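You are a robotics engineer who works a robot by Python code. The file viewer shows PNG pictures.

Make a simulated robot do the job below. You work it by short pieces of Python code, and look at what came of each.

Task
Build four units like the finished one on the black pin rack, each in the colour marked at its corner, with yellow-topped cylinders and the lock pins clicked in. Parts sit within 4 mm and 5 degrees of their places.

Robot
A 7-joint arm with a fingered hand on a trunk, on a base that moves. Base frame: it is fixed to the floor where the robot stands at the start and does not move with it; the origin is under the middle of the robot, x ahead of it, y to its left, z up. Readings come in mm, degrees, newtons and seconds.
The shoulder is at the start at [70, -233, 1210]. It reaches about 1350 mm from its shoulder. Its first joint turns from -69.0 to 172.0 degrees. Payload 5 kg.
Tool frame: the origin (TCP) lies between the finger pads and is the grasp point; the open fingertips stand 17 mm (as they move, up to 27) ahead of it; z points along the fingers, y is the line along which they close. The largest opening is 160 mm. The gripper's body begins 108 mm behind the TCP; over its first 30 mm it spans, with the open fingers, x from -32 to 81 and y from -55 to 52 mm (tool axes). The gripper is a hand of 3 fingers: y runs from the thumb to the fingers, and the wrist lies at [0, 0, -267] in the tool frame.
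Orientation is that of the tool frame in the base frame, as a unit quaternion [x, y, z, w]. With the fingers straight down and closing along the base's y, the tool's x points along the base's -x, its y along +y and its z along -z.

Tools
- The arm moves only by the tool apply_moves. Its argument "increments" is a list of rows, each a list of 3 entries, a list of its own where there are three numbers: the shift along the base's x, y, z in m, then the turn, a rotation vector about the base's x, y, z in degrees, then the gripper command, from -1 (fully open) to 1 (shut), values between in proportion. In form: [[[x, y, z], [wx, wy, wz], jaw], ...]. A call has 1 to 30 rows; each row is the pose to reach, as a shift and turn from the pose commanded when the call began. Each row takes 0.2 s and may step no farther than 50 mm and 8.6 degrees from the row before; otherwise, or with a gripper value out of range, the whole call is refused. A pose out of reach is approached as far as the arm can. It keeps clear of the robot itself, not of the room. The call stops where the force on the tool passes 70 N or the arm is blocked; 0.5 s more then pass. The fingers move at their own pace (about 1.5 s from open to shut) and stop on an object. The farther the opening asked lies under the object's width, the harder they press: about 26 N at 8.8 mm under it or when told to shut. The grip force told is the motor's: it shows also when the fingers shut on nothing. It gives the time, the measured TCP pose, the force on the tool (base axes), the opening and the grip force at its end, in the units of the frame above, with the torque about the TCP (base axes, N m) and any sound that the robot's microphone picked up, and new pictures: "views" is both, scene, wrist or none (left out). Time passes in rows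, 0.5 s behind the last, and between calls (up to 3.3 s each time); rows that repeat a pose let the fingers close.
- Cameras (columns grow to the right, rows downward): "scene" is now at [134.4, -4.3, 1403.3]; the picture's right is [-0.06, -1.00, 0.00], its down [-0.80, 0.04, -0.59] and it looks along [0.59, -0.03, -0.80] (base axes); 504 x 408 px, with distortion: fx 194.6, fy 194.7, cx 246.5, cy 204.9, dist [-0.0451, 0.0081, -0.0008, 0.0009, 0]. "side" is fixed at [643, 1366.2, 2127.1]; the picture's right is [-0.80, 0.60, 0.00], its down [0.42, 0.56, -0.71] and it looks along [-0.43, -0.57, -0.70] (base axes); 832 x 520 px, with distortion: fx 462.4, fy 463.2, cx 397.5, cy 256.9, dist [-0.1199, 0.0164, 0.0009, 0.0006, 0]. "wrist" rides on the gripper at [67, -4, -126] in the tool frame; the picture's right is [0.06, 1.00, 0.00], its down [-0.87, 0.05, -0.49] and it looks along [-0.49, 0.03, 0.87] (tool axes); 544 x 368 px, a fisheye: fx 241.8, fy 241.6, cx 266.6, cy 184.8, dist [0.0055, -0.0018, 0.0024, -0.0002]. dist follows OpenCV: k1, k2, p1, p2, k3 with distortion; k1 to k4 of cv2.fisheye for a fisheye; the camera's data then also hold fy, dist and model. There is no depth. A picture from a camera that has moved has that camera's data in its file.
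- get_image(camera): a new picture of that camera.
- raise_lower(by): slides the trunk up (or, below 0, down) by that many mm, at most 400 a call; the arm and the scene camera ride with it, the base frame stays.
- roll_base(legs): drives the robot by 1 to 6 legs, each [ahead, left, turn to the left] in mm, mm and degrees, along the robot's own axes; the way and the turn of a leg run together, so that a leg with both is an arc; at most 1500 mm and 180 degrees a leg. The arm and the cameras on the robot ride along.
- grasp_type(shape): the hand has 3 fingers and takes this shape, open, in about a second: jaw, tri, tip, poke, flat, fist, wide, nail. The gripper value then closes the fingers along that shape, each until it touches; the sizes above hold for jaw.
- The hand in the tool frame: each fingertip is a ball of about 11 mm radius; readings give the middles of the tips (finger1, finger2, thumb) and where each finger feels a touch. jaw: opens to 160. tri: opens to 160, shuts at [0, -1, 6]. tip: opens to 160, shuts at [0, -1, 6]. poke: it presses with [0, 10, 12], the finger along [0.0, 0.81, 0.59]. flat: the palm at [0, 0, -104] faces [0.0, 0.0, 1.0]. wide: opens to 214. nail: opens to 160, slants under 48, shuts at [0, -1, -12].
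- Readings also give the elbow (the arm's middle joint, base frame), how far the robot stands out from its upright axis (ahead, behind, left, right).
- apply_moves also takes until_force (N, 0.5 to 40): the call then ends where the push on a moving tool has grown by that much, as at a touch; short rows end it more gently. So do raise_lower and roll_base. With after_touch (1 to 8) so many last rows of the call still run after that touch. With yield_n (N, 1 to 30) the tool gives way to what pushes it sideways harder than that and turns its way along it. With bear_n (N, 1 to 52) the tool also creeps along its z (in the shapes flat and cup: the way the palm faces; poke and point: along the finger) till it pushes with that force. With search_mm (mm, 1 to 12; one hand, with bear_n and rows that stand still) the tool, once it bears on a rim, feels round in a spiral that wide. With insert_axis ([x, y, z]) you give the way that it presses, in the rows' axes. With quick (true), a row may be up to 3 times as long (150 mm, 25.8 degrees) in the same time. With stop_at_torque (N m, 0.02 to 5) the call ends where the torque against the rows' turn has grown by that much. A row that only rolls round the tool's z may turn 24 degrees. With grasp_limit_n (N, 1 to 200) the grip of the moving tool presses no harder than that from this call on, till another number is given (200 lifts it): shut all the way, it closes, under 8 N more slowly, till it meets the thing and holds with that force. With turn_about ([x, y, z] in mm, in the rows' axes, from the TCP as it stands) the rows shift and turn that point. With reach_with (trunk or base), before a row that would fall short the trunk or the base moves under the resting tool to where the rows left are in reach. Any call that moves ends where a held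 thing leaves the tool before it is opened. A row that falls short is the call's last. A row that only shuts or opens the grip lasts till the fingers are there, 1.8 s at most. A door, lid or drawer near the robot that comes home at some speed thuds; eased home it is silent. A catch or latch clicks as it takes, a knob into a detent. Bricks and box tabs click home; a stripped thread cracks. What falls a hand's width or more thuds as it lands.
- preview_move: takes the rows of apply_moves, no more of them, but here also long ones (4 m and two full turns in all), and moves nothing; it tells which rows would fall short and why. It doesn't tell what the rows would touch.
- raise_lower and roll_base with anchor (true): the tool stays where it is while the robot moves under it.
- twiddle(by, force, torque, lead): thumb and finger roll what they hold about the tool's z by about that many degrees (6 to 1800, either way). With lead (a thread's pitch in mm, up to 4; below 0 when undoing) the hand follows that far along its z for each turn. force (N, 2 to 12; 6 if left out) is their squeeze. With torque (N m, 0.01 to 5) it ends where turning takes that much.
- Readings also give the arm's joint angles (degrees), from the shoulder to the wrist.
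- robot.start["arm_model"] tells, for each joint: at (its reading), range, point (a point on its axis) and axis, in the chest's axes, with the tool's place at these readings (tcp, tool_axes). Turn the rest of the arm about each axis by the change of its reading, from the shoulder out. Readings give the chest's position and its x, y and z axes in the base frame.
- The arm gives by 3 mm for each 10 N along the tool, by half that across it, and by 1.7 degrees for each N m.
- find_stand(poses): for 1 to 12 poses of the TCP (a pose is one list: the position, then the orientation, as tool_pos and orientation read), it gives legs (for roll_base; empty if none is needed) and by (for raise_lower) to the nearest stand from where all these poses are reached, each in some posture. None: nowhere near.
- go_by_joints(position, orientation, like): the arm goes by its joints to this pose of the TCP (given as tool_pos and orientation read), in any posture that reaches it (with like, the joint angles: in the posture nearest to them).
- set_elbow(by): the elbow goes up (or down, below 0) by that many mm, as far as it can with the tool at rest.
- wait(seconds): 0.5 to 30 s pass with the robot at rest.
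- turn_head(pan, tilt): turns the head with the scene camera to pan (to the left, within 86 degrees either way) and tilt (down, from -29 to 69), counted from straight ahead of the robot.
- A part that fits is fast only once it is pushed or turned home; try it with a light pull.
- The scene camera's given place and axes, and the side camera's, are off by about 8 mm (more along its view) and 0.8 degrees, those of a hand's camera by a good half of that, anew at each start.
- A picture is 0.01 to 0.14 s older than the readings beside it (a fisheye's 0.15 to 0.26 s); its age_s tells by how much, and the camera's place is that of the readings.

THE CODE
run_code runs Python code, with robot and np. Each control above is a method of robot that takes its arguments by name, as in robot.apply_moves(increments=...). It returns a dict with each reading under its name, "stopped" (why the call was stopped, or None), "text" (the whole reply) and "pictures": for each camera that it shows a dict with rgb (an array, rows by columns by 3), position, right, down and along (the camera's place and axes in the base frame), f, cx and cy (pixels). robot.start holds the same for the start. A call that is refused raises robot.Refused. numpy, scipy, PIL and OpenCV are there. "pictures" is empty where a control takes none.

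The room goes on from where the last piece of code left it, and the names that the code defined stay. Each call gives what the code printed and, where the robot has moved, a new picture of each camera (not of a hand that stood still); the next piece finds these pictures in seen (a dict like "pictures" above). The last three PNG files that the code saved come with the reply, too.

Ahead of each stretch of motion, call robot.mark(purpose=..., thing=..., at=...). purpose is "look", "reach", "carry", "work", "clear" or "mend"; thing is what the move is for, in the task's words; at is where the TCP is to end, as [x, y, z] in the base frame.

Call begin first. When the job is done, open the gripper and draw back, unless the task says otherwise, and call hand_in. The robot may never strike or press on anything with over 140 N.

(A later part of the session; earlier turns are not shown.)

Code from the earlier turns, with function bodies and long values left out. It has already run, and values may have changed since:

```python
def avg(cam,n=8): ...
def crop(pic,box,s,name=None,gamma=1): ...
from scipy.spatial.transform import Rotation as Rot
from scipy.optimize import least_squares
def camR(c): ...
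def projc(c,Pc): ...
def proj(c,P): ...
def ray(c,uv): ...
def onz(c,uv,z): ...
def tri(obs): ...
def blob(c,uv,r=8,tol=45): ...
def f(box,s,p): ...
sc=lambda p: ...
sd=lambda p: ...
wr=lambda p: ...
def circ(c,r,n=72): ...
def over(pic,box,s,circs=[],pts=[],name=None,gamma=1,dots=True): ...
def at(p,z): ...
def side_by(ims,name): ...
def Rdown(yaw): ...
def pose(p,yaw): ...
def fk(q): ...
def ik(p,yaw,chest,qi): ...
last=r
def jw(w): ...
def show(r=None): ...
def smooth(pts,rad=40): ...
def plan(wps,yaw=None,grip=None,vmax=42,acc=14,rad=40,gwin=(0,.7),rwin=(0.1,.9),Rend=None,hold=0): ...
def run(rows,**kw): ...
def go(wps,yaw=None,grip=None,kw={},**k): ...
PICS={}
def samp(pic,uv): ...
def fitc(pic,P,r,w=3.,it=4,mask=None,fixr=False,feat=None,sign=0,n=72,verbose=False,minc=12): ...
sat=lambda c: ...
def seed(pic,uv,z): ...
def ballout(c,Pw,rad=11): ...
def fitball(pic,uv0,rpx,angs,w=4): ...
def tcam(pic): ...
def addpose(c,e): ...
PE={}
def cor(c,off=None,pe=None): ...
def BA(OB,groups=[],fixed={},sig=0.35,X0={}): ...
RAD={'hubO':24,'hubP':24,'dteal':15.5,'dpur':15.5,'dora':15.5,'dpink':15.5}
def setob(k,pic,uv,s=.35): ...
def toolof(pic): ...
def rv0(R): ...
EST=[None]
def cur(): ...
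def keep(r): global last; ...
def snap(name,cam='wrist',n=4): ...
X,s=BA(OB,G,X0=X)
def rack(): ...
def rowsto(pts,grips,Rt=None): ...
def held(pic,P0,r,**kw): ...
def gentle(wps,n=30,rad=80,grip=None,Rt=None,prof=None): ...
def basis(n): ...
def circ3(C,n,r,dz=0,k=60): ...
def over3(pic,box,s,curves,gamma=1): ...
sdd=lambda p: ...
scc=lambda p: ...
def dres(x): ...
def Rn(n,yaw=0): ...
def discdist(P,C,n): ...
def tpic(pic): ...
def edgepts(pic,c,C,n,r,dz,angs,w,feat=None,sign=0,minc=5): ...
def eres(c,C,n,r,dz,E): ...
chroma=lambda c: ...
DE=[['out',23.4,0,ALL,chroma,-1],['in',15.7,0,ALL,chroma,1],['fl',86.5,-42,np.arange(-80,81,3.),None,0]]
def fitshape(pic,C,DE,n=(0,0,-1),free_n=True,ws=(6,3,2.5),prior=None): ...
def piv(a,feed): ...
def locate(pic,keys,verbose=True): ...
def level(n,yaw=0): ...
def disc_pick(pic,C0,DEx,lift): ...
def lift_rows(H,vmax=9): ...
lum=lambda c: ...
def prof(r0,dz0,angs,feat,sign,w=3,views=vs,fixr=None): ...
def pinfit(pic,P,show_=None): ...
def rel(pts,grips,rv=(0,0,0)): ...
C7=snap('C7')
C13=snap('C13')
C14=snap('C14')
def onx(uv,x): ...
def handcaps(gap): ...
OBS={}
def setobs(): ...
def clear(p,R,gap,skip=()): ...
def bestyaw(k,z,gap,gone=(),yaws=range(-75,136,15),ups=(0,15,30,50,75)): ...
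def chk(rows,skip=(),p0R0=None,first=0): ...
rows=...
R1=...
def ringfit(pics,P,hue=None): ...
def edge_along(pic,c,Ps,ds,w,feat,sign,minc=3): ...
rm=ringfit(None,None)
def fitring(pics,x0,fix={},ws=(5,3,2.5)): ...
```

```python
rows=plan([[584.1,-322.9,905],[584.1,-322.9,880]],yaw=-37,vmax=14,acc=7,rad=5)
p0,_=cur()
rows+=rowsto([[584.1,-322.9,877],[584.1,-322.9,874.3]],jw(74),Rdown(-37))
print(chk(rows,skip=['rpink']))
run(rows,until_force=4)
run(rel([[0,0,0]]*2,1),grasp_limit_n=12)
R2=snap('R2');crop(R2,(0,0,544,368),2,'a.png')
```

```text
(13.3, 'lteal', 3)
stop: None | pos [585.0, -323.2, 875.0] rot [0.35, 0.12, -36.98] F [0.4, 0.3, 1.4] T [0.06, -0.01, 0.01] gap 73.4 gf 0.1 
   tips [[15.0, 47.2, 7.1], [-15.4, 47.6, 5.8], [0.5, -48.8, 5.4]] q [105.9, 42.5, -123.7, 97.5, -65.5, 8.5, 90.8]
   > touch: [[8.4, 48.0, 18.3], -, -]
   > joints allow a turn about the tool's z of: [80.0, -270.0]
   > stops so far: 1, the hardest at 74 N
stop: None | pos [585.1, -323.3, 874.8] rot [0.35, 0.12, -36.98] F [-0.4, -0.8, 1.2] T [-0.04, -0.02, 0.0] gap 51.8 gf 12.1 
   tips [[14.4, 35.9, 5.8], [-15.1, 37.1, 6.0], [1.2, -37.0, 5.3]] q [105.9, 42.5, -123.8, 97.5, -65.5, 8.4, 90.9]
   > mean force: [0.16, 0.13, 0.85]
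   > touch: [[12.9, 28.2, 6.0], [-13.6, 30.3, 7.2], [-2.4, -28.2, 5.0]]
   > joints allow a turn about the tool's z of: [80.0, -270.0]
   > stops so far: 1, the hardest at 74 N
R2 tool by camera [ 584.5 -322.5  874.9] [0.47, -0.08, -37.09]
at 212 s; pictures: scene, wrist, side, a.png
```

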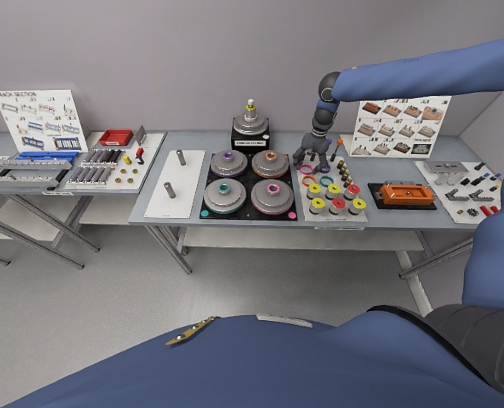

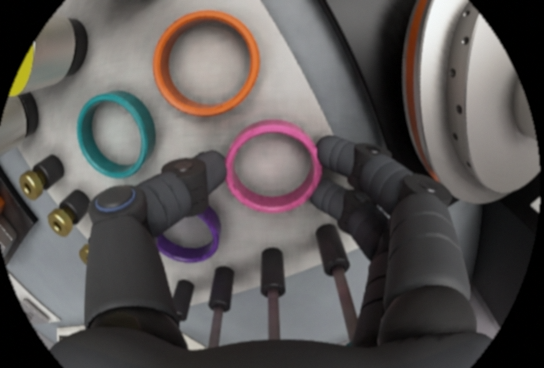

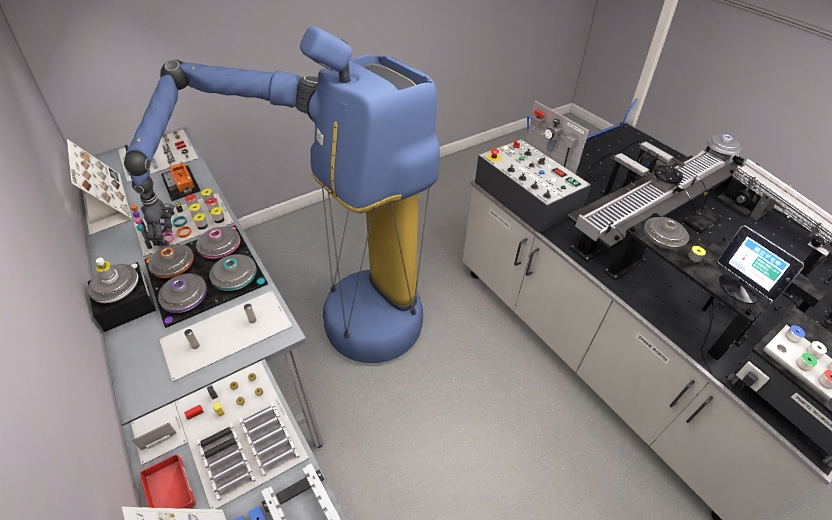

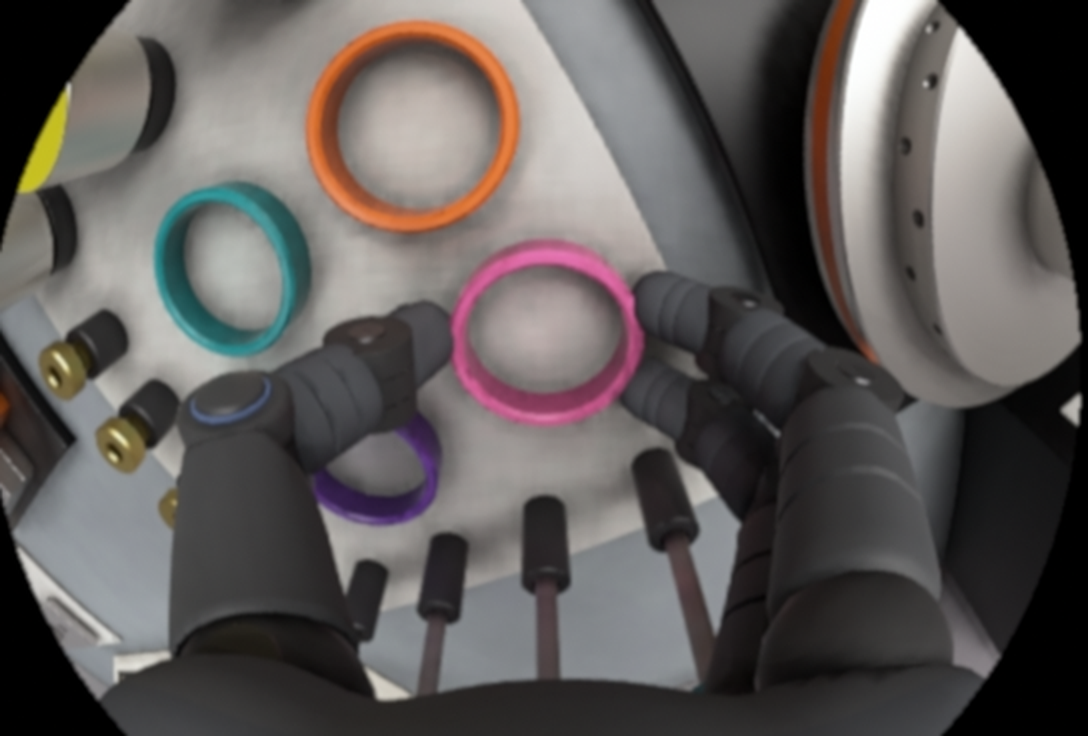

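```python
for k,x0 in dict(rpink=[584.8,-322],rora=[510,-316],rteal=[503.7,-396],rpur=[590.7,-408]).items():
    x0=x0+[29.5,25.6,871,857.5]
    print(k,fitring([R1,R2],x0),fitring([R2],x0,{2:29.5,3:25.6}),fitring([R1],x0,{2:29.5,3:25.6,5:857.5}))
def intool(pic,P):
    p,R=toolof(pic);return R.inv().apply(np.array(P)-p)
x=fitring([R2],[584.8,-322,29.5,25.6,871,857.5],{2:29.5,3:25.6})[0]
print(intool(R2,[x[0],x[1],x[4]]),intool(R2,[x[0],x[1],x[5]]))
```

```text
rpink (array([ 582. , -319.9,   27.8,   24.3,  880. ,  866.4]), np.float64(0.23), 288) (array([ 585.2, -321.5,   29.5,   25.6,  872.8,  858.7]), np.float64(0.19), 146) (array([ 584.7, -322. ,   29.5,   25.6,  871. ,  857.5]), np.float64(0.2), 147)
rora (array([ 511.3, -314. ,   27.5,   23.2,  882.2,  882.2]), np.float64(0.18), 288) (array([ 509.6, -316.6,   30.1,   25.6,  870.6,  857.6]), np.float64(0.14), 146) (array([ 508.7, -317.9,   31.8,   26.9,  858.3,  857.5]), np.float64(0.12), 147)
rteal (array([ 505. , -389.8,   27.7,   24.2,  879.6,  867. ]), np.float64(0.17), 288) (array([ 503.4, -396.1,   29.5,   25.6,  871.7,  858.6]), np.float64(0.14), 146) (array([ 503.7, -395.6,   29.5,   25.6,  870.1,  857.5]), np.float64(0.14), 147)
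rpur (array([ 587.4, -402.3,   28. ,   24.4,  879. ,  866.1]), np.float64(0.22), 162) (array([ 590.7, -408.7,   29.5,   25.6,  871.9,  858.5]), np.float64(0.15), 83) (array([ 590.4, -407.9,   29.5,   25.6,  870.7,  857.5]), np.float64(0.16), 85)
[0.1 1.2 2.1] [ 0.   1.1 16.2]
at 212 s; pictures: none, as the robot has not moved
```

```python
HUB={'pink':np.array([416.7,-134.8]),'teal':np.array([433.1,57.7]),'purple':np.array([625.6,42.3]),'orange':np.array([609.8,-151.0])}
def tcp_for(xy,C,yaw,z):
    o=Rdown(yaw).apply([C[0],C[1],0]);return np.array([xy[0]-o[0],xy[1]-o[1],z])
OBS.pop('rpink',None)
T=tcp_for(HUB['pink'],[.1,1.2],-45,961)
p0,_=cur()
rows=plan([[p0[0],p0[1],955],[T[0]+40,T[1]-45,975],T],yaw=-45,rad=35,hold=1,rwin=(.35,.9),vmax=38,acc=12)
for r in rows: r[2]=1
rr=[[a,b,jw(54)] for a,b,_ in rows];print(len(rows),chk(rr))
robot.mark(purpose='carry',thing='pink ring',at=[T[0],T[1],928])
run(rows)
R3=snap('R3');crop(R3,(0,0,544,368),2,'a.png')
```

```text
13 (12.7, 'hK', 11)
stop: None | pos [415.0, -136.8, 962.0] rot [-0.24, 0.47, -44.67] F [-0.5, -0.1, -0.6] T [0.02, 0.03, -0.02] gap 51.3 gf 11.8 
   tips [[14.4, 35.9, 5.8], [-15.1, 37.1, 6.0], [1.2, -37.0, 5.3]] q [110.9, 35.1, -114.8, 123.1, -70.6, 7.7, 130.7]
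   > touch: [[12.8, 27.8, 6.3], [-14.1, 28.4, 6.6], [-2.2, -28.3, 5.3]]
   > joints allow a turn about the tool's z of: [40.0, -300.0]
   > stops so far: 1, the hardest at 74 N
R3 tool by camera [ 414.4 -136.2  960.7] [-0.06, 0.39, -44.86]
at 215 s; pictures: scene, wrist, side, a.png
```

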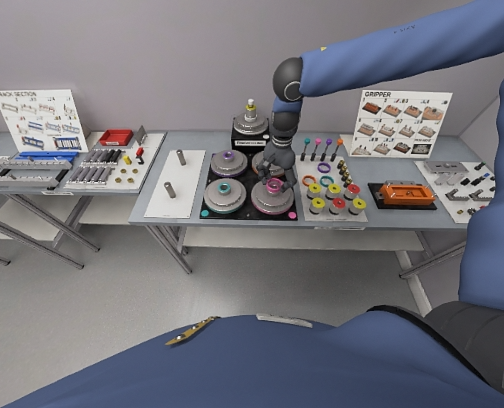

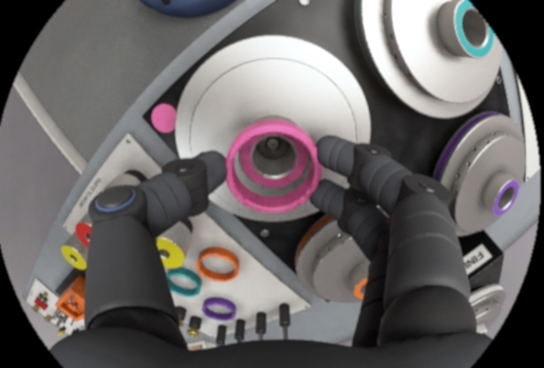

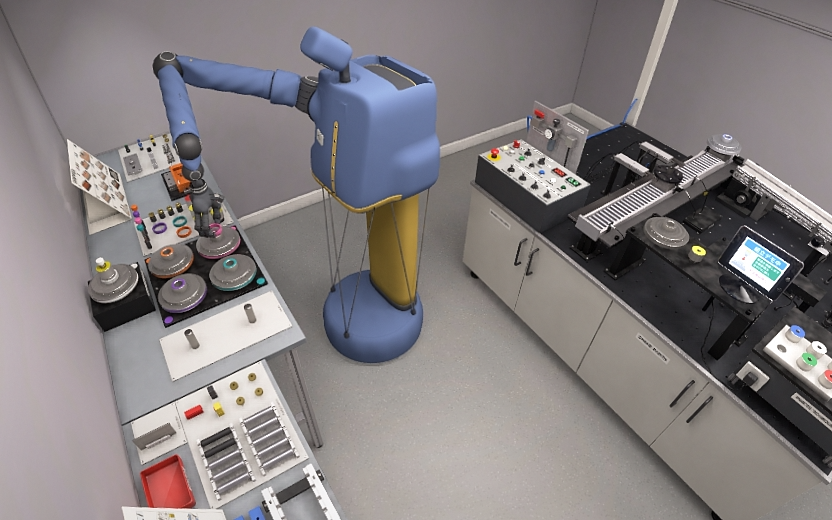

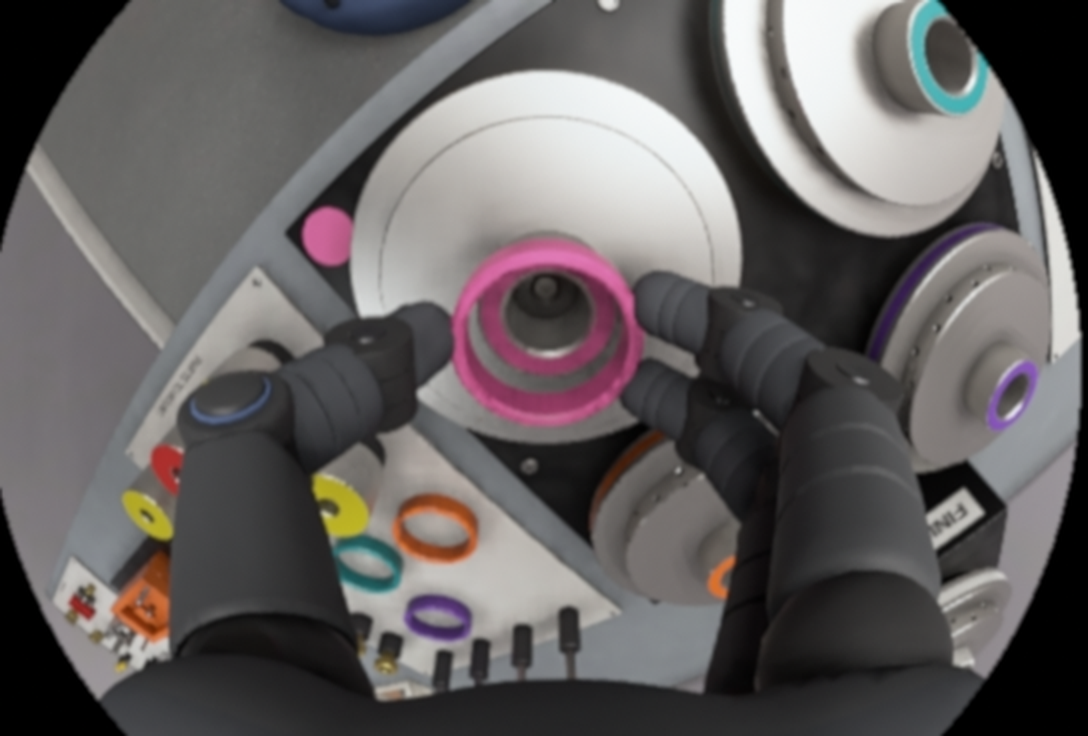

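```python
DEr=[['out',DE[0][1],0,np.arange(95,266,5.),sat,-1],['in',DE[1][1],0,np.arange(65,296,5.),sat,1],DE[2]]
RE=[['ob',29.5,-13.6,np.arange(-50,51,4.),sat,-1],['it',25.6,0,np.arange(-45,46,4.),sat,1],['ot',29.5,0,np.r_[np.arange(80,100,4.),np.arange(130,250,4.)],sat,-1],['ib',25.6,-13.6,np.arange(95,266,4.),sat,1]]
h=fitshape(R3,[0,2,26],DEr);print('hub',h)
print('ring R2',fitshape(R2,[0,1.2,2.1],RE,ws=(3,2.5,2)))
r_=fitshape(R3,[0,1.2,2.1],RE,ws=(3,2.5,2));print('ring',r_)
t=tpic(R3)
over(t,(215,105,335,225),8,circs=[(h[0],23.4),(h[0],16.8),(r_[0],29.5),(r_[0],25.6),(r_[0]+[0,0,13.6],29.5),(r_[0]+[0,0,13.6],25.6)],name='a.png')
```

```text
hub (array([ 0.4,  2.2, 25.4]), array([-0., -0.]), np.float64(0.13452671056188037), [35, 47, 54])
ring R2 (array([0.3, 1.1, 1.8]), array([-0.,  0.]), np.float64(0.1577180985901359), [26, 23, 35, 43])
ring (array([0.5, 1.3, 0.8]), array([-0.,  0.]), np.float64(0.184141406566807), [26, 23, 35, 43])
at 215 s; pictures: a.png
```

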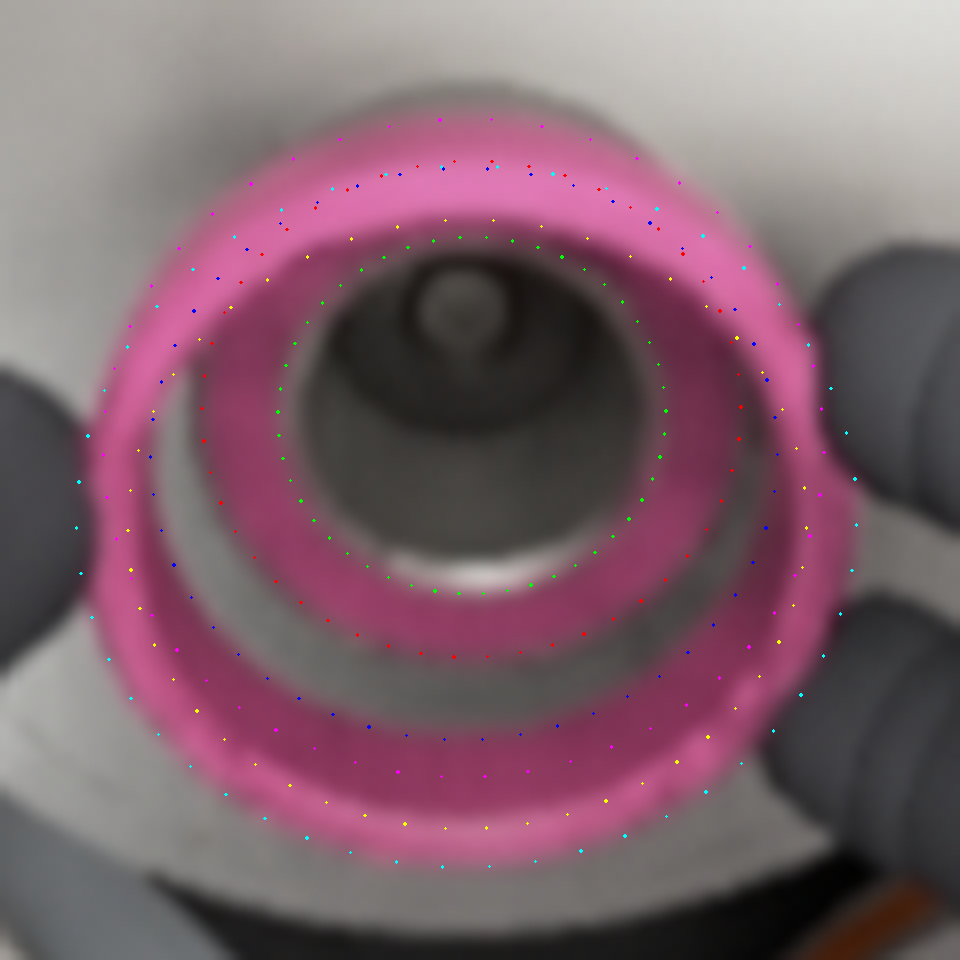

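```python
def toolshift(dx,dy):
    return cur()[1].apply([dx,dy,0])*[1,1,0]
s=toolshift(.1,1.0)
run(rel([s+[0,0,z] for z in [-2,-6,-10,-15,-20,-25,-29,-32.5]],1),until_force=4)
R4=snap('R4');crop(R4,(200,90,350,230),6,'a.png')
print(fitshape(R4,[0,1.2,2.1],RE,ws=(3,2.5,2)),fitshape(R4,[0,1.2,-6],DE))
```

```text
stop: None | pos [415.5, -135.5, 929.7] rot [-0.24, 0.47, -44.67] F [-1.3, -0.6, 2.1] T [0.0, -0.07, 0.0] gap 51.3 gf 12.2 
   tips [[14.4, 35.9, 5.8], [-15.1, 37.1, 6.0], [1.2, -37.0, 5.3]] q [108.5, 34.5, -116.4, 122.3, -69.0, 4.7, 130.4]
   > touch: [[13.4, 28.2, 6.0], [-16.0, 30.1, 10.4], [-1.7, -28.3, 4.9]]
   > joints allow a turn about the tool's z of: [40.0, -300.0]
   > stops so far: 1, the hardest at 74 N
R4 tool by camera [ 417.  -135.   930.2] [-0.15, 0.36, -44.89]
(array([0.5, 1.3, 0.8]), array([0., 0.]), np.float64(0.16565093132572722), [26, 23, 35, 24]) (array([-0.4,  0.8, -3. ]), array([-0., -0.]), np.float64(0.18360007020250702), [72, 72, 54])
at 217 s; pictures: scene, wrist, side, a.png
```

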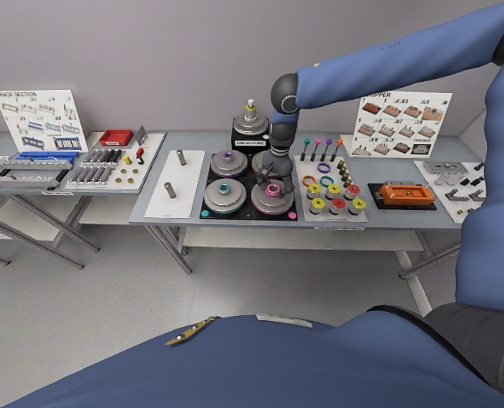

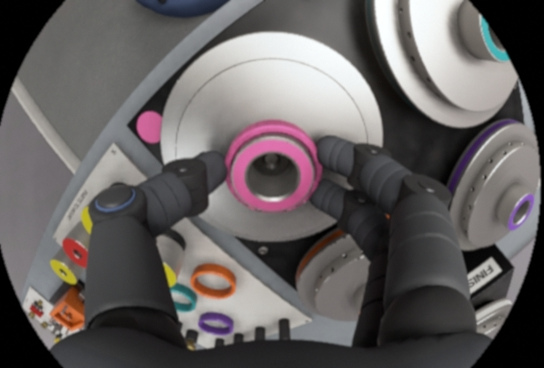

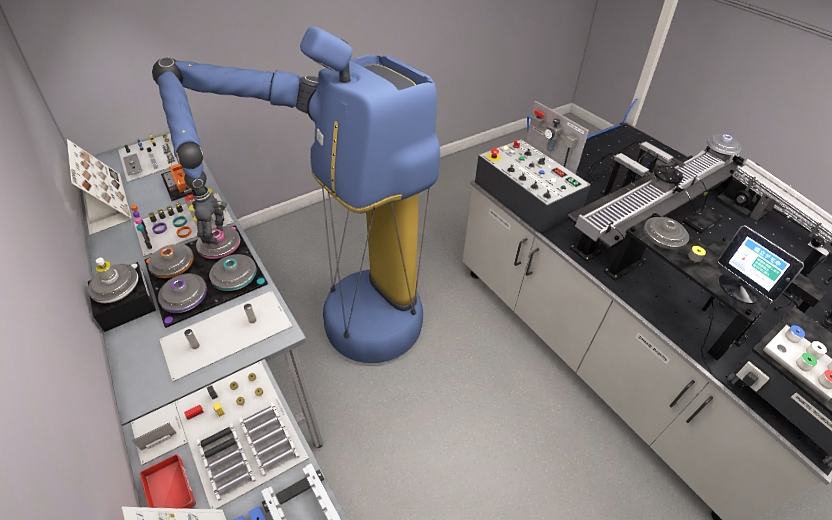

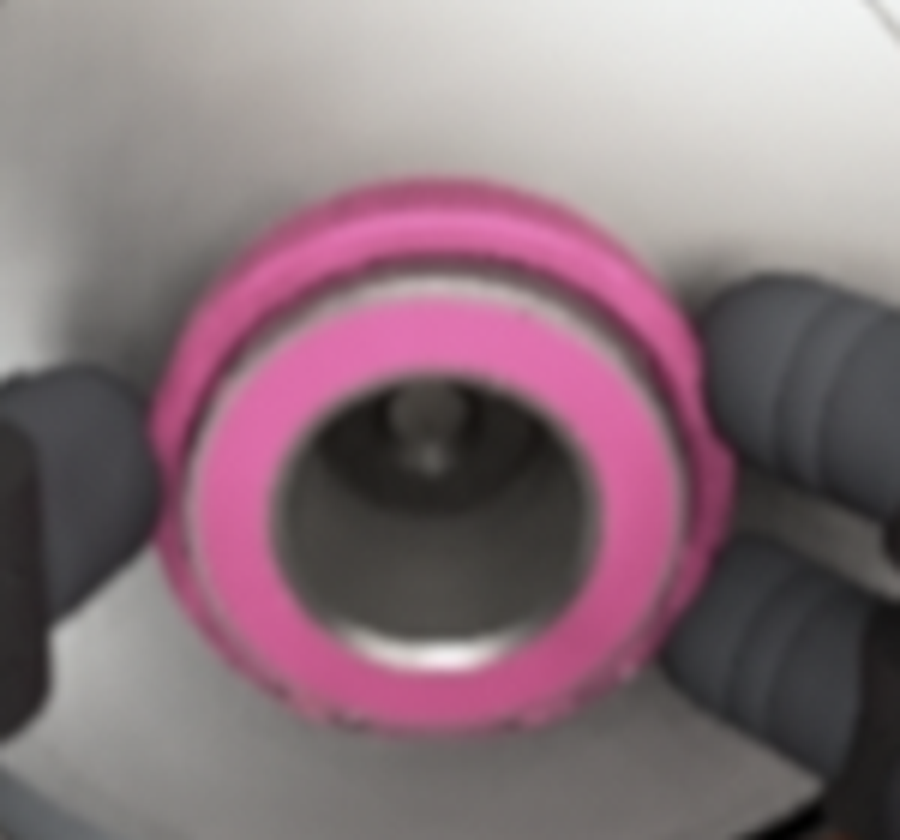

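```python
for k,p in dict(y1=(431.4,-308.2),y2=(426,-387),y3=(357.3,-302.2),y4=(345.5,-461),r1=(420.4,-465.5),r2=(351.1,-381.6)).items(): OBS[k]=[(*p,24.5,855,912)]
RING=dict(orange=(509.6,-316.6),teal=(503.5,-395.9),purple=(590.6,-408.4))
for k,n in dict(rora='orange',rteal='teal',rpur='purple').items(): OBS[k]=[(*RING[n],29.7,855,872)]
b=bestyaw('rora',875,72,(),yaws=range(-66,-30,3));print(b)
robot.mark(purpose='clear',thing='pink ring',at=[416,-135.5,965])
run(rel([[0,0,0.5]],[jw(72)]))
yaw=-48
T=tcp_for(RING['orange'],[.2,1.2],yaw,875.6)
p0,_=cur()
rows=plan([[p0[0],p0[1],972],[T[0],T[1],972],T],yaw=yaw,grip=jw(72),rad=40,vmax=40,acc=11)
c_=chk(rows,skip=['rora'],first=1);print(len(rows),c_)
if c_[0]>5:
    robot.mark(purpose='reach',thing='orange ring',at=T.tolist())
    run(rows)
    R5=snap('R5');crop(R5,(0,0,544,368),2,'a.png')
    print(fitshape(R5,[0,1.2,2.1],RE,ws=(5,2.5,2)))
```

```text
[(-66, 1.8, 'y1'), (-63, 5.1, 'y1'), (-60, 8.3, 'y2'), (-57, 7.1, 'y2'), (-54, 6.4, 'y2'), (-51, 6.0, 'y2'), (-48, 6.1, 'y2'), (-45, 6.5, 'y2'), (-42, 7.4, 'y2'), (-39, 6.9, 'rteal'), (-36, 4.6, 'rteal'), (-33, 2.3, 'rteal')]
stop: None | pos [415.5, -135.5, 929.4] rot [0.0, 0.35, -44.77] F [-0.3, -0.2, 1.9] T [0.06, -0.12, 0.03] gap 76.0 gf 0.1 
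   tips [[15.0, 51.2, 5.8], [-14.8, 50.8, 5.4], [-0.2, -48.6, 5.1]] q [108.4, 34.5, -116.4, 122.4, -68.9, 4.6, 130.3]
   > touch: [-, [-17.1, 52.1, 18.4], -]
   > joints allow a turn about the tool's z of: [40.0, -300.0]
   > stops so far: 1, the hardest at 74 N
12 (5.2, 'y2', 11)
stop: None | pos [507.3, -316.5, 875.2] rot [-0.12, -0.24, -47.8] F [-0.2, -1.0, 1.0] T [0.0, 0.04, 0.0] gap 72.4 gf 0.0 
   tips [[14.6, 46.3, 5.6], [-14.1, 47.5, 5.9], [-0.2, -48.6, 5.1]] q [106.9, 46.7, -123.3, 108.8, -67.1, 3.9, 107.7]
   > joints allow a turn about the tool's z of: [60.0, -280.0]
   > stops so far: 1, the hardest at 74 N
R5 tool by camera [ 508.6 -316.2  875.6] [-0.16, -0.19, -47.84]
(array([-0.2,  0.8,  4.9]), array([-0., -0.]), np.float64(0.10067333266384001), [26, 23, 35, 43])
at 221 s; pictures: scene, wrist, side, a.png
```

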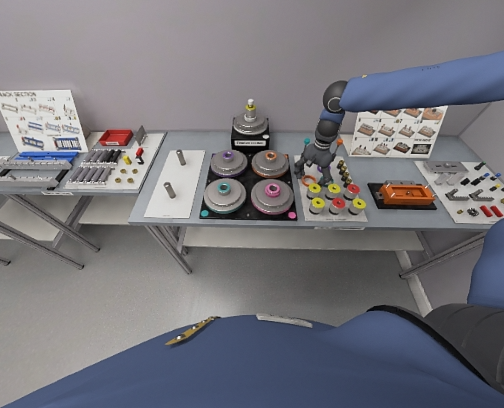

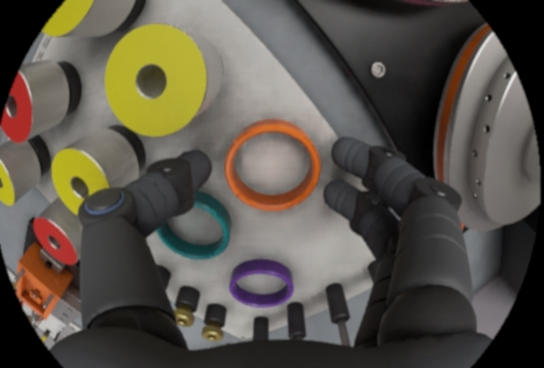

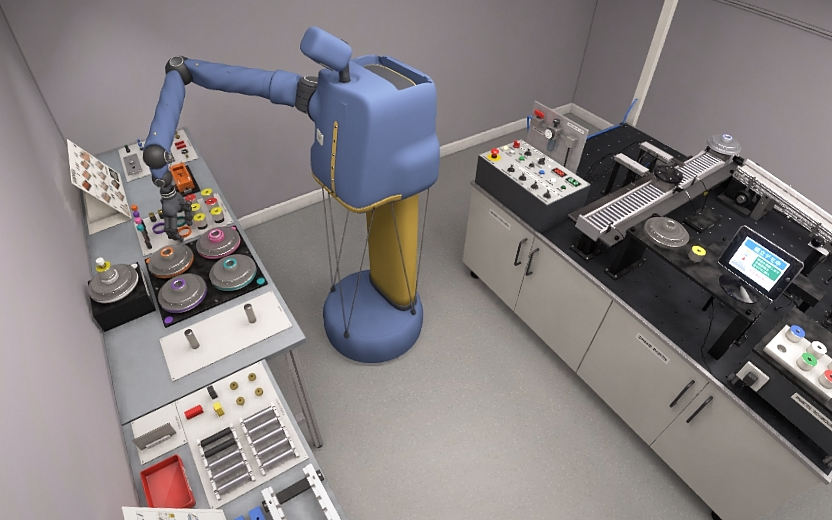

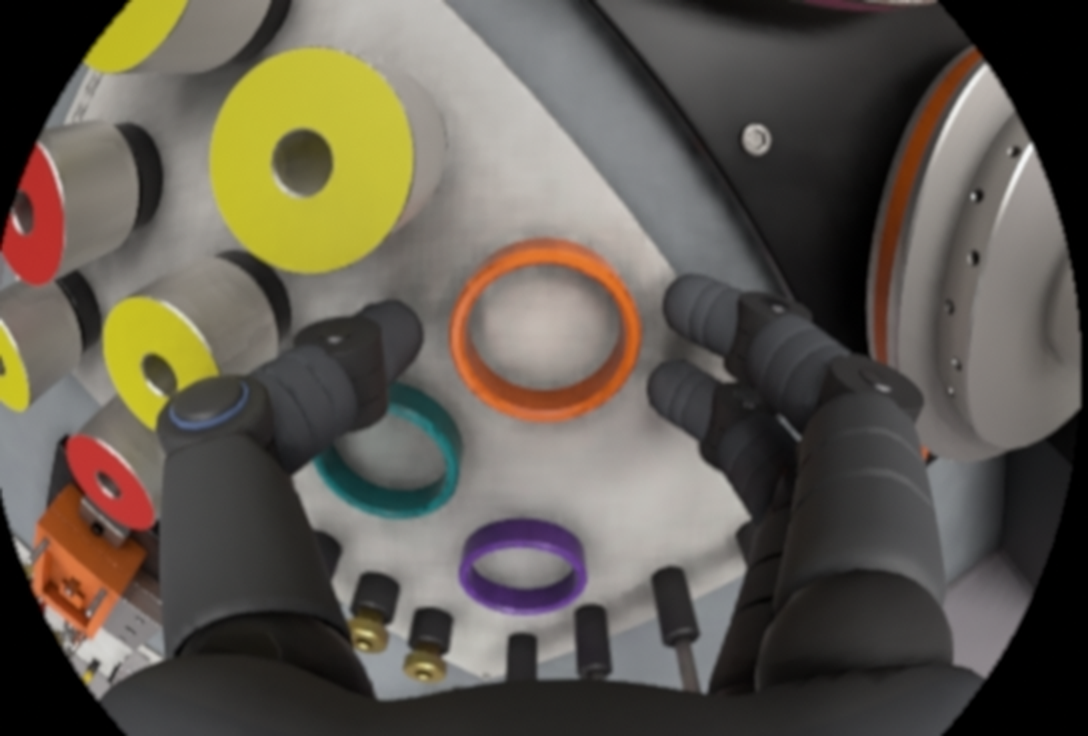

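```python
def grip_now(dz=0,s=(0,0),lim=12):
    e=EST[0];r=run(rel([[s[0],s[1],dz]]*2,1),grasp_limit_n=lim)
    return r
def carry_to(T,yaw,wps,thing,zend,gap,skip=(),minc=5,**k):
    kw=dict(rad=35,hold=1,rwin=(.35,.9),vmax=38,acc=12);kw.update(k)
    rows=plan(wps+[T],yaw=yaw,**kw)
    for r in rows: r[2]=1
    c_=chk([[a,b,jw(gap)] for a,b,_ in rows],skip=skip);print(len(rows),c_)
    assert c_[0]>minc
    robot.mark(purpose='carry',thing=thing,at=[float(T[0]),float(T[1]),float(zend)])
    return run(rows)
r=grip_now(-.5)
assert 47<r['finger_gap']<56
OBS.pop('rora',None)
p0,_=cur()
T=tcp_for(HUB['orange'],[.2,1.2],-40,961)
carry_to(T,-40,[[p0[0],p0[1],962],[T[0]-25,T[1]-40,973]],'orange ring',929,54)
R6=snap('R6');crop(R6,(0,0,544,368),2,'a.png')
h=fitshape(R6,[0,1.2,26],DEr);print('hub',h)
r_=fitshape(R6,[0,1.2,2.1],RE,ws=(3,2.5,2));print('ring',r_)
```

```text
stop: None | pos [507.5, -316.2, 874.9] rot [-0.12, -0.12, -47.8] F [0.4, 0.8, 2.9] T [0.07, -0.04, -0.01] gap 50.1 gf 12.5 
   tips [[14.4, 36.1, 6.0], [-14.9, 37.1, 6.2], [-0.4, -35.9, 5.3]] q [106.9, 46.8, -123.2, 108.8, -66.9, 3.8, 107.7]
   > touch: [[13.5, 31.2, 9.1], [-11.8, 30.0, 7.0], [0.3, -28.1, 5.9]]
   > joints allow a turn about the tool's z of: [60.0, -280.0]
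   > stops so far: 1, the hardest at 74 N
12 (10.1, 'y2', 0)
stop: None | pos [611.8, -153.1, 962.0] rot [-0.35, -0.12, -40.49] F [0.1, 0.0, -0.4] T [-0.03, 0.01, 0.02] gap 50.1 gf 12.3 
   tips [[14.4, 36.1, 6.0], [-14.9, 37.1, 6.2], [-0.4, -35.9, 5.3]] q [108.6, 28.5, -117.6, 94.8, -70.7, 14.3, 105.5]
   > touch: [[11.2, 28.7, 5.9], [-10.6, 30.3, 6.2], [0.0, -27.7, 4.9]]
   > joints allow a turn about the tool's z of: [70.0, -280.0]
   > stops so far: 1, the hardest at 74 N
R6 tool by camera [ 611.4 -153.3  962.2] [-0.43, -0.16, -40.54]
hub (array([ 4. ,  5.8, 25.9]), array([-0., -0.]), np.float64(0.08856274664476217), [33, 47, 54])
ring (array([0.1, 1.3, 1.2]), array([-0.,  0.]), np.float64(0.155852589739929), [26, 23, 34, 43])
at 226 s; pictures: scene, wrist, side, a.png
```

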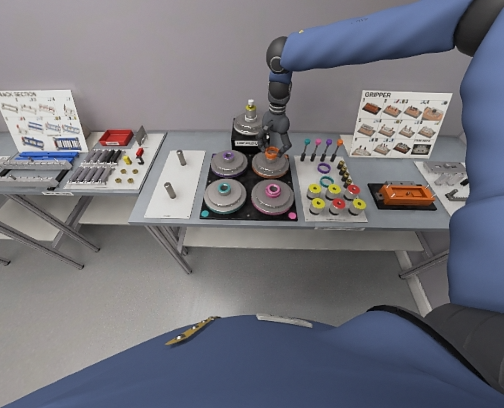

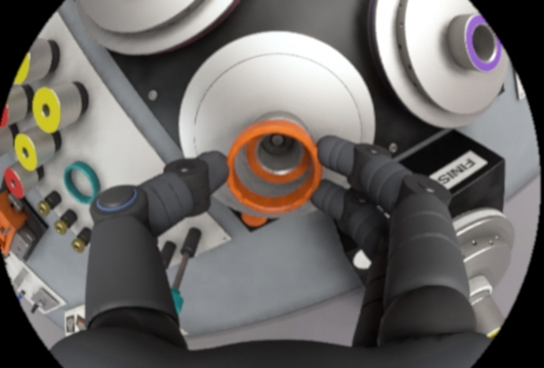

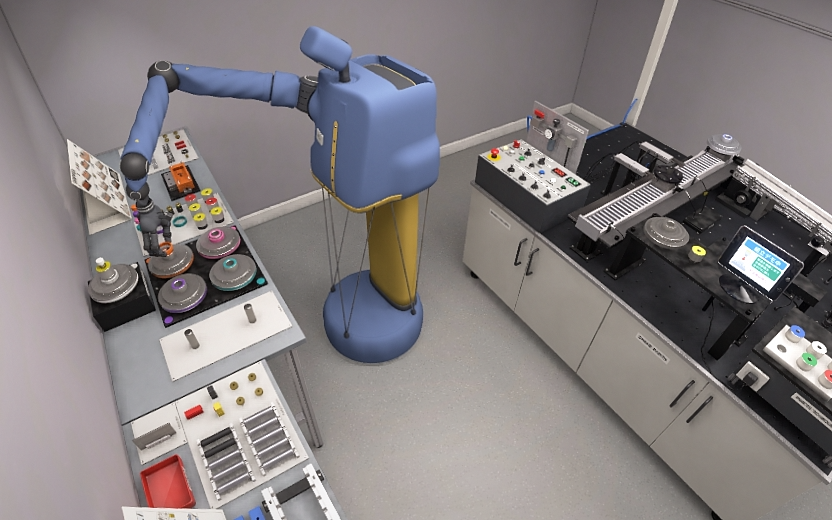

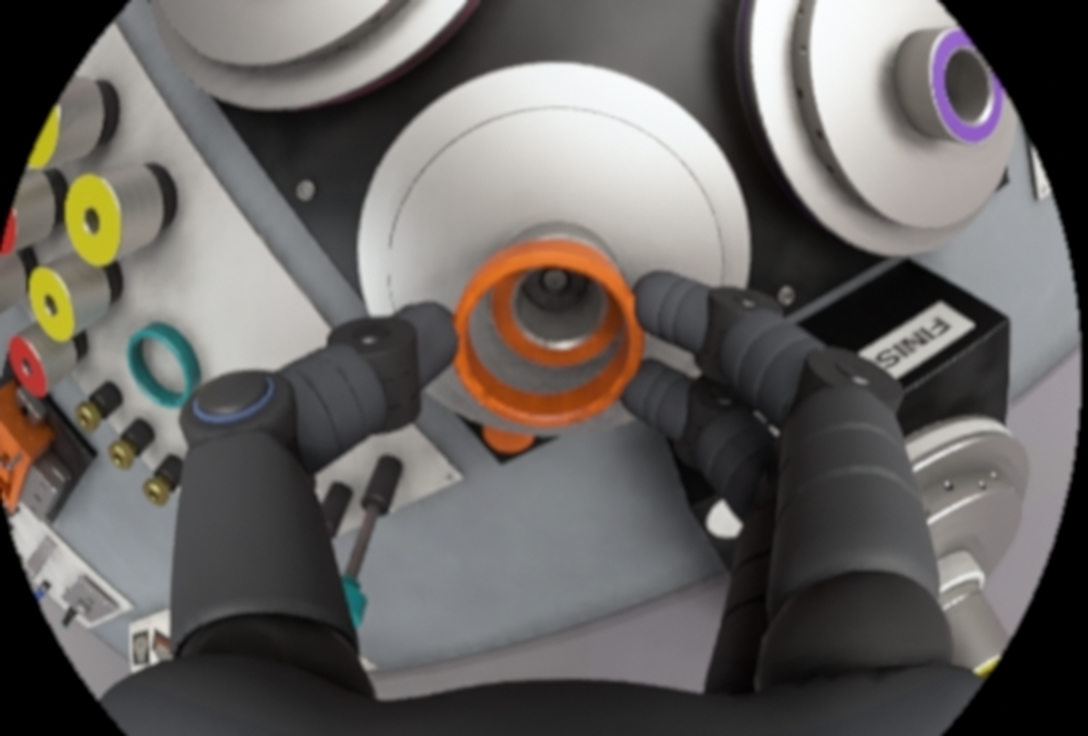

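```python
def ring_down(h,r_):
    s=toolshift(h[0][0]-r_[0][0],h[0][1]-r_[0][1]);D=h[0][2]+25-17.7
    zs=[-1,-3.5]+list(np.linspace(-8,-D,7))
    return run(rel([s+[0,0,z] for z in zs],1),until_force=4)
pw,Rw=cur();HUB['orange']=(pw+Rw.apply(h[0]))[:2];print(HUB)
ring_down(h,r_)
R7=snap('R7');crop(R7,(200,90,350,230),6,'a.png')
print(fitshape(R7,[0,1.2,2.1],RE,ws=(3,2.5,2)),fitshape(R7,[0,1.2,-6],DE,ws=(3,2.5,2)))
```

```text
{'pink': array([ 416.7, -134.8]), 'teal': array([433.1,  57.7]), 'purple': array([625.6,  42.3]), 'orange': array([ 612.1, -146.5])}
stop: stopped in row 5: the force on the tool changed by as much as was asked; the commanded pose now lies on the row's line, as far along as the tool got | pos [611.1, -148.8, 951.8] rot [-0.35, 0.0, -40.49] F [-1.2, 0.3, 0.3] T [0.02, 0.01, -0.02] gap 50.2 gf 12.0 
   tips [[14.4, 36.1, 6.0], [-14.9, 37.1, 6.2], [0.1, -36.0, 3.5]] q [107.7, 28.1, -117.4, 94.6, -70.4, 13.5, 105.8]
   > touch: [[10.9, 28.8, 6.4], [-10.8, 30.0, 6.4], [0.0, -27.4, 5.5]]
   > joints allow a turn about the tool's z of: [70.0, -290.0]
   > stops so far: 1, the hardest at 74 N
   > stopped in row 5: the force on the tool changed by as much as was asked; the commanded pose now lies on the row's line, as far along as the tool got
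R7 tool by camera [ 610.2 -147.   952.2] [-0.35, -0.13, -40.43]
(array([0. , 1.9, 1.4]), array([0., 0.]), np.float64(0.18960202987666974), [26, 23, 35, 33]) (array([ 2.4, -1.4, -9. ]), array([ 0.1, -0.1]), np.float64(0.5944656494041289), [46, 22, 33])
at 227 s; pictures: scene, wrist, side, a.png
```

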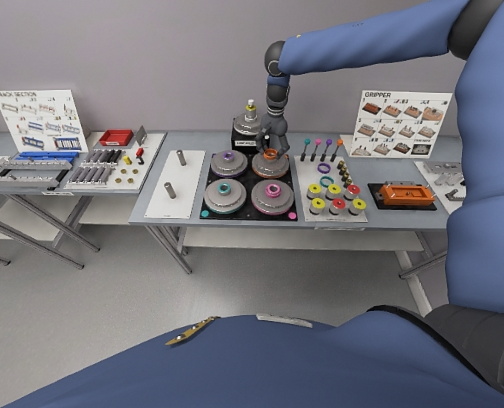

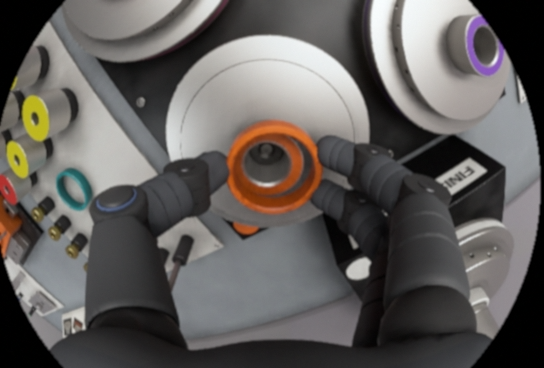

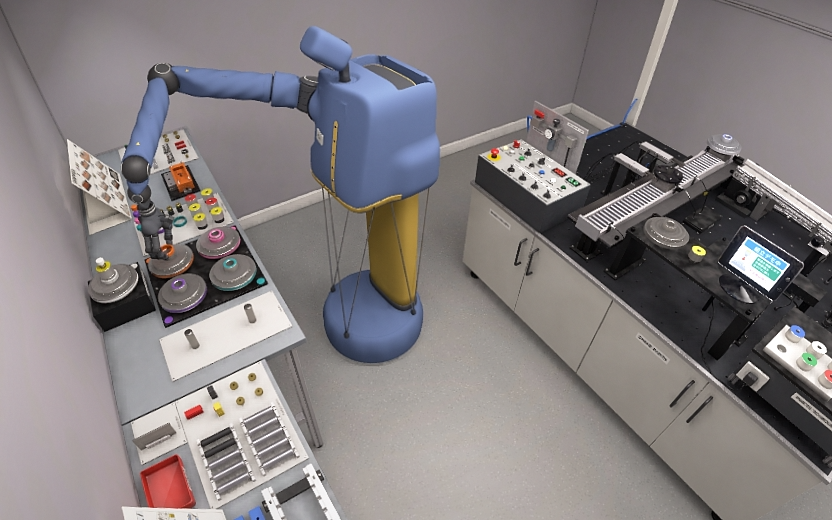

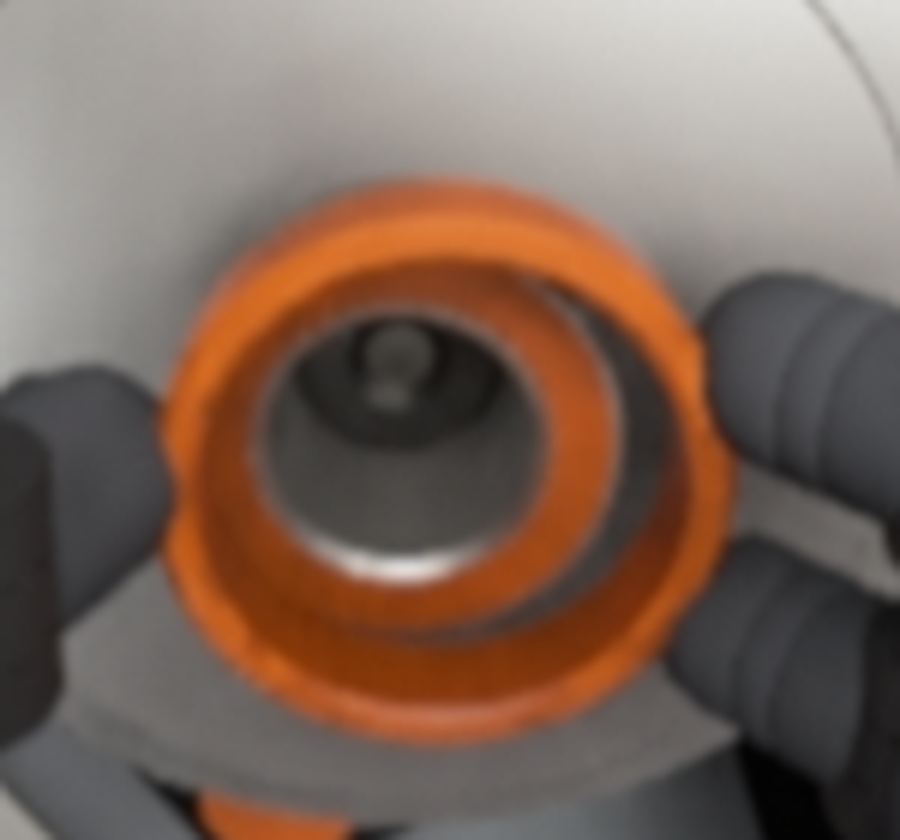

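```python
h=fitshape(R7,[0,-3,16],[['out',DE[0][1],0,np.arange(40,150,5.)*s_,sat,-1] for s_ in (1,-1)]+[['in',DE[1][1],0,np.arange(0,360,5.),sat,1],DE[2]]);print('hub',h)
print(fitshape(R7,[0,-3,16],DEr))
print(R6.get('age_s'),R7.get('age_s'),R6.keys())
R8=snap('R8');print(fitshape(R8,[0,-3,16],DEr))
for p in (R6,R7,R8):
    P_,r2,uv=fitc(p,[625.6,42.3,935.3],23.4,feat=sat,sign=-1,w=5);print(P_,r2,uv)
    P_,r2,uv=fitc(p,[431.4,-308.2,911.7],24,feat=sat,sign=-1,w=5);print(P_,r2,uv)
print(last['text'])
```

```text
hub (array([-1. , -2.8, 15.9]), array([-0., -0.]), np.float64(0.09797071602216709), [14, 22, 72, 54])
(array([-1.5, -2.7, 16.5]), array([-0., -0.]), np.float64(0.12026346060171847), [25, 47, 54])
0.215 0.207 dict_keys(['position', 'right', 'down', 'along', 'f', 'cx', 'cy', 'fy', 'dist', 'model', 'age_s', 'rgb', 'cam', 'tool', 'tips'])
R8 tool by camera [ 610.2 -147.   952.2] [-0.35, -0.13, -40.43]
(array([-1.5, -2.7, 16.5]), array([-0., -0.]), np.float64(0.12496914958261279), [25, 47, 54])
[628.1  47.  935.3] 23.287583639870398 [484.7  42.7]
[ 434.  -304.2  911.7] 24.015364837916003 [ 45.2 110. ]
[624.9  43.9 935.3] 23.285518555210142 [486.3  45.5]
[ 430.7 -308.4  911.7] 24.188859310515102 [ 34.3 118.3]
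[624.9  43.9 935.3] 23.28585282753035 [486.3  45.5]
[ 430.7 -308.4  911.7] 24.196195515113715 [ 34.3 118.3]
clock: 227.2
tool_pos: [611.1, -148.8, 951.8]
orientation: [0.346, 0.938, -0.003, 0.0]
force: [-1.2, 0.3, 0.3]
torque: [0.02, 0.01, -0.02]
finger_gap: 50.2
grasp_force: 12.0
shape: jaw
fingertips: [[14.4, 36.1, 6.0], [-14.9, 37.1, 6.2], [0.1, -36.0, 3.5]]
touch: [[10.9, 28.8, 6.4], [-10.8, 30.0, 6.4], [0.0, -27.4, 5.5]]
joint angles: [107.7, 28.1, -117.4, 94.6, -70.4, 13.5, 105.8]
elbow: [354.2, -464.6, 1446.5]
joints allow a turn about the tool's z of: [70.0, -290.0]
trunk travel left (down, up): [-698.0, 242.0]
robot x, y, heading: [-214.8, 0.4, 0.2]
stands out: [895.0, 280.0, 280.0, 570.0]
chest position: [-203.2, -5.0, 1307.6]
chest axes: [[1.0, 0.0054, -0.0051], [-0.0054, 1.0, 0.0033], [0.0052, -0.0033, 1.0]]
head pan, tilt: [-3.2, 53.4]
stops so far: 1, the hardest at 74 N
stopped in row 5: the force on the tool changed by as much as was asked; the commanded pose now lies on the row's line, as far along as the tool got
at 227 s; pictures: none, as the robot has not moved
```

```python
pw,Rw=cur();HUB['orange']=(pw+Rw.apply([-1.3,-2.75,16.2]))[:2];print(HUB['orange'])
robot.mark(purpose='mend',thing='orange ring',at=[609,-151,929])
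s=toolshift(-1.3,-4.0)
run(rel([[0,0,2],s+[0,0,2],s+[0,0,0]]+[s+[0,0,z] for z in np.linspace(-4,-23.5,5)],1),until_force=4)
R7=snap('R7');crop(R7,(200,90,350,230),6,'a.png')
print(fitshape(R7,[0,1.2,2.1],RE,ws=(3,2.5,2)),fitshape(R7,[0,1.2,-6],DE,ws=(3,2.5,2)))
```

```text
[ 609.4 -150.1]
stop: stopped in row 8: the force on the tool changed by as much as was asked; the commanded pose now lies on the row's line, as far along as the tool got | pos [608.3, -151.4, 929.5] rot [-0.23, -0.12, -40.49] F [0.4, -1.0, -1.5] T [0.0, 0.02, 0.01] gap 50.7 gf 11.8 
   tips [[14.4, 36.1, 6.0], [-14.9, 37.1, 6.2], [0.7, -36.3, 5.2]] q [106.0, 28.4, -117.4, 94.6, -69.6, 11.9, 105.7]
   > touch: [[10.3, 28.7, 7.0], [-11.3, 29.7, 6.3], [-0.2, -28.0, 4.7]]
   > joints allow a turn about the tool's z of: [70.0, -280.0]
   > stops so far: 1, the hardest at 74 N
   > stopped in row 8: the force on the tool changed by as much as was asked; the commanded pose now lies on the row's line, as far along as the tool got
R7 tool by camera [ 608.2 -150.6  930. ] [-0.27, -0.15, -40.43]
(array([-0.4,  1.5,  3.9]), array([0., 0.]), np.float64(0.19343926435658554), [26, 23, 34, 18]) (array([-0.2,  0.8, -6.1]), array([-0., -0.]), np.float64(0.09190294544307867), [72, 72, 54])
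at 230 s; pictures: scene, wrist, side, a.png
```

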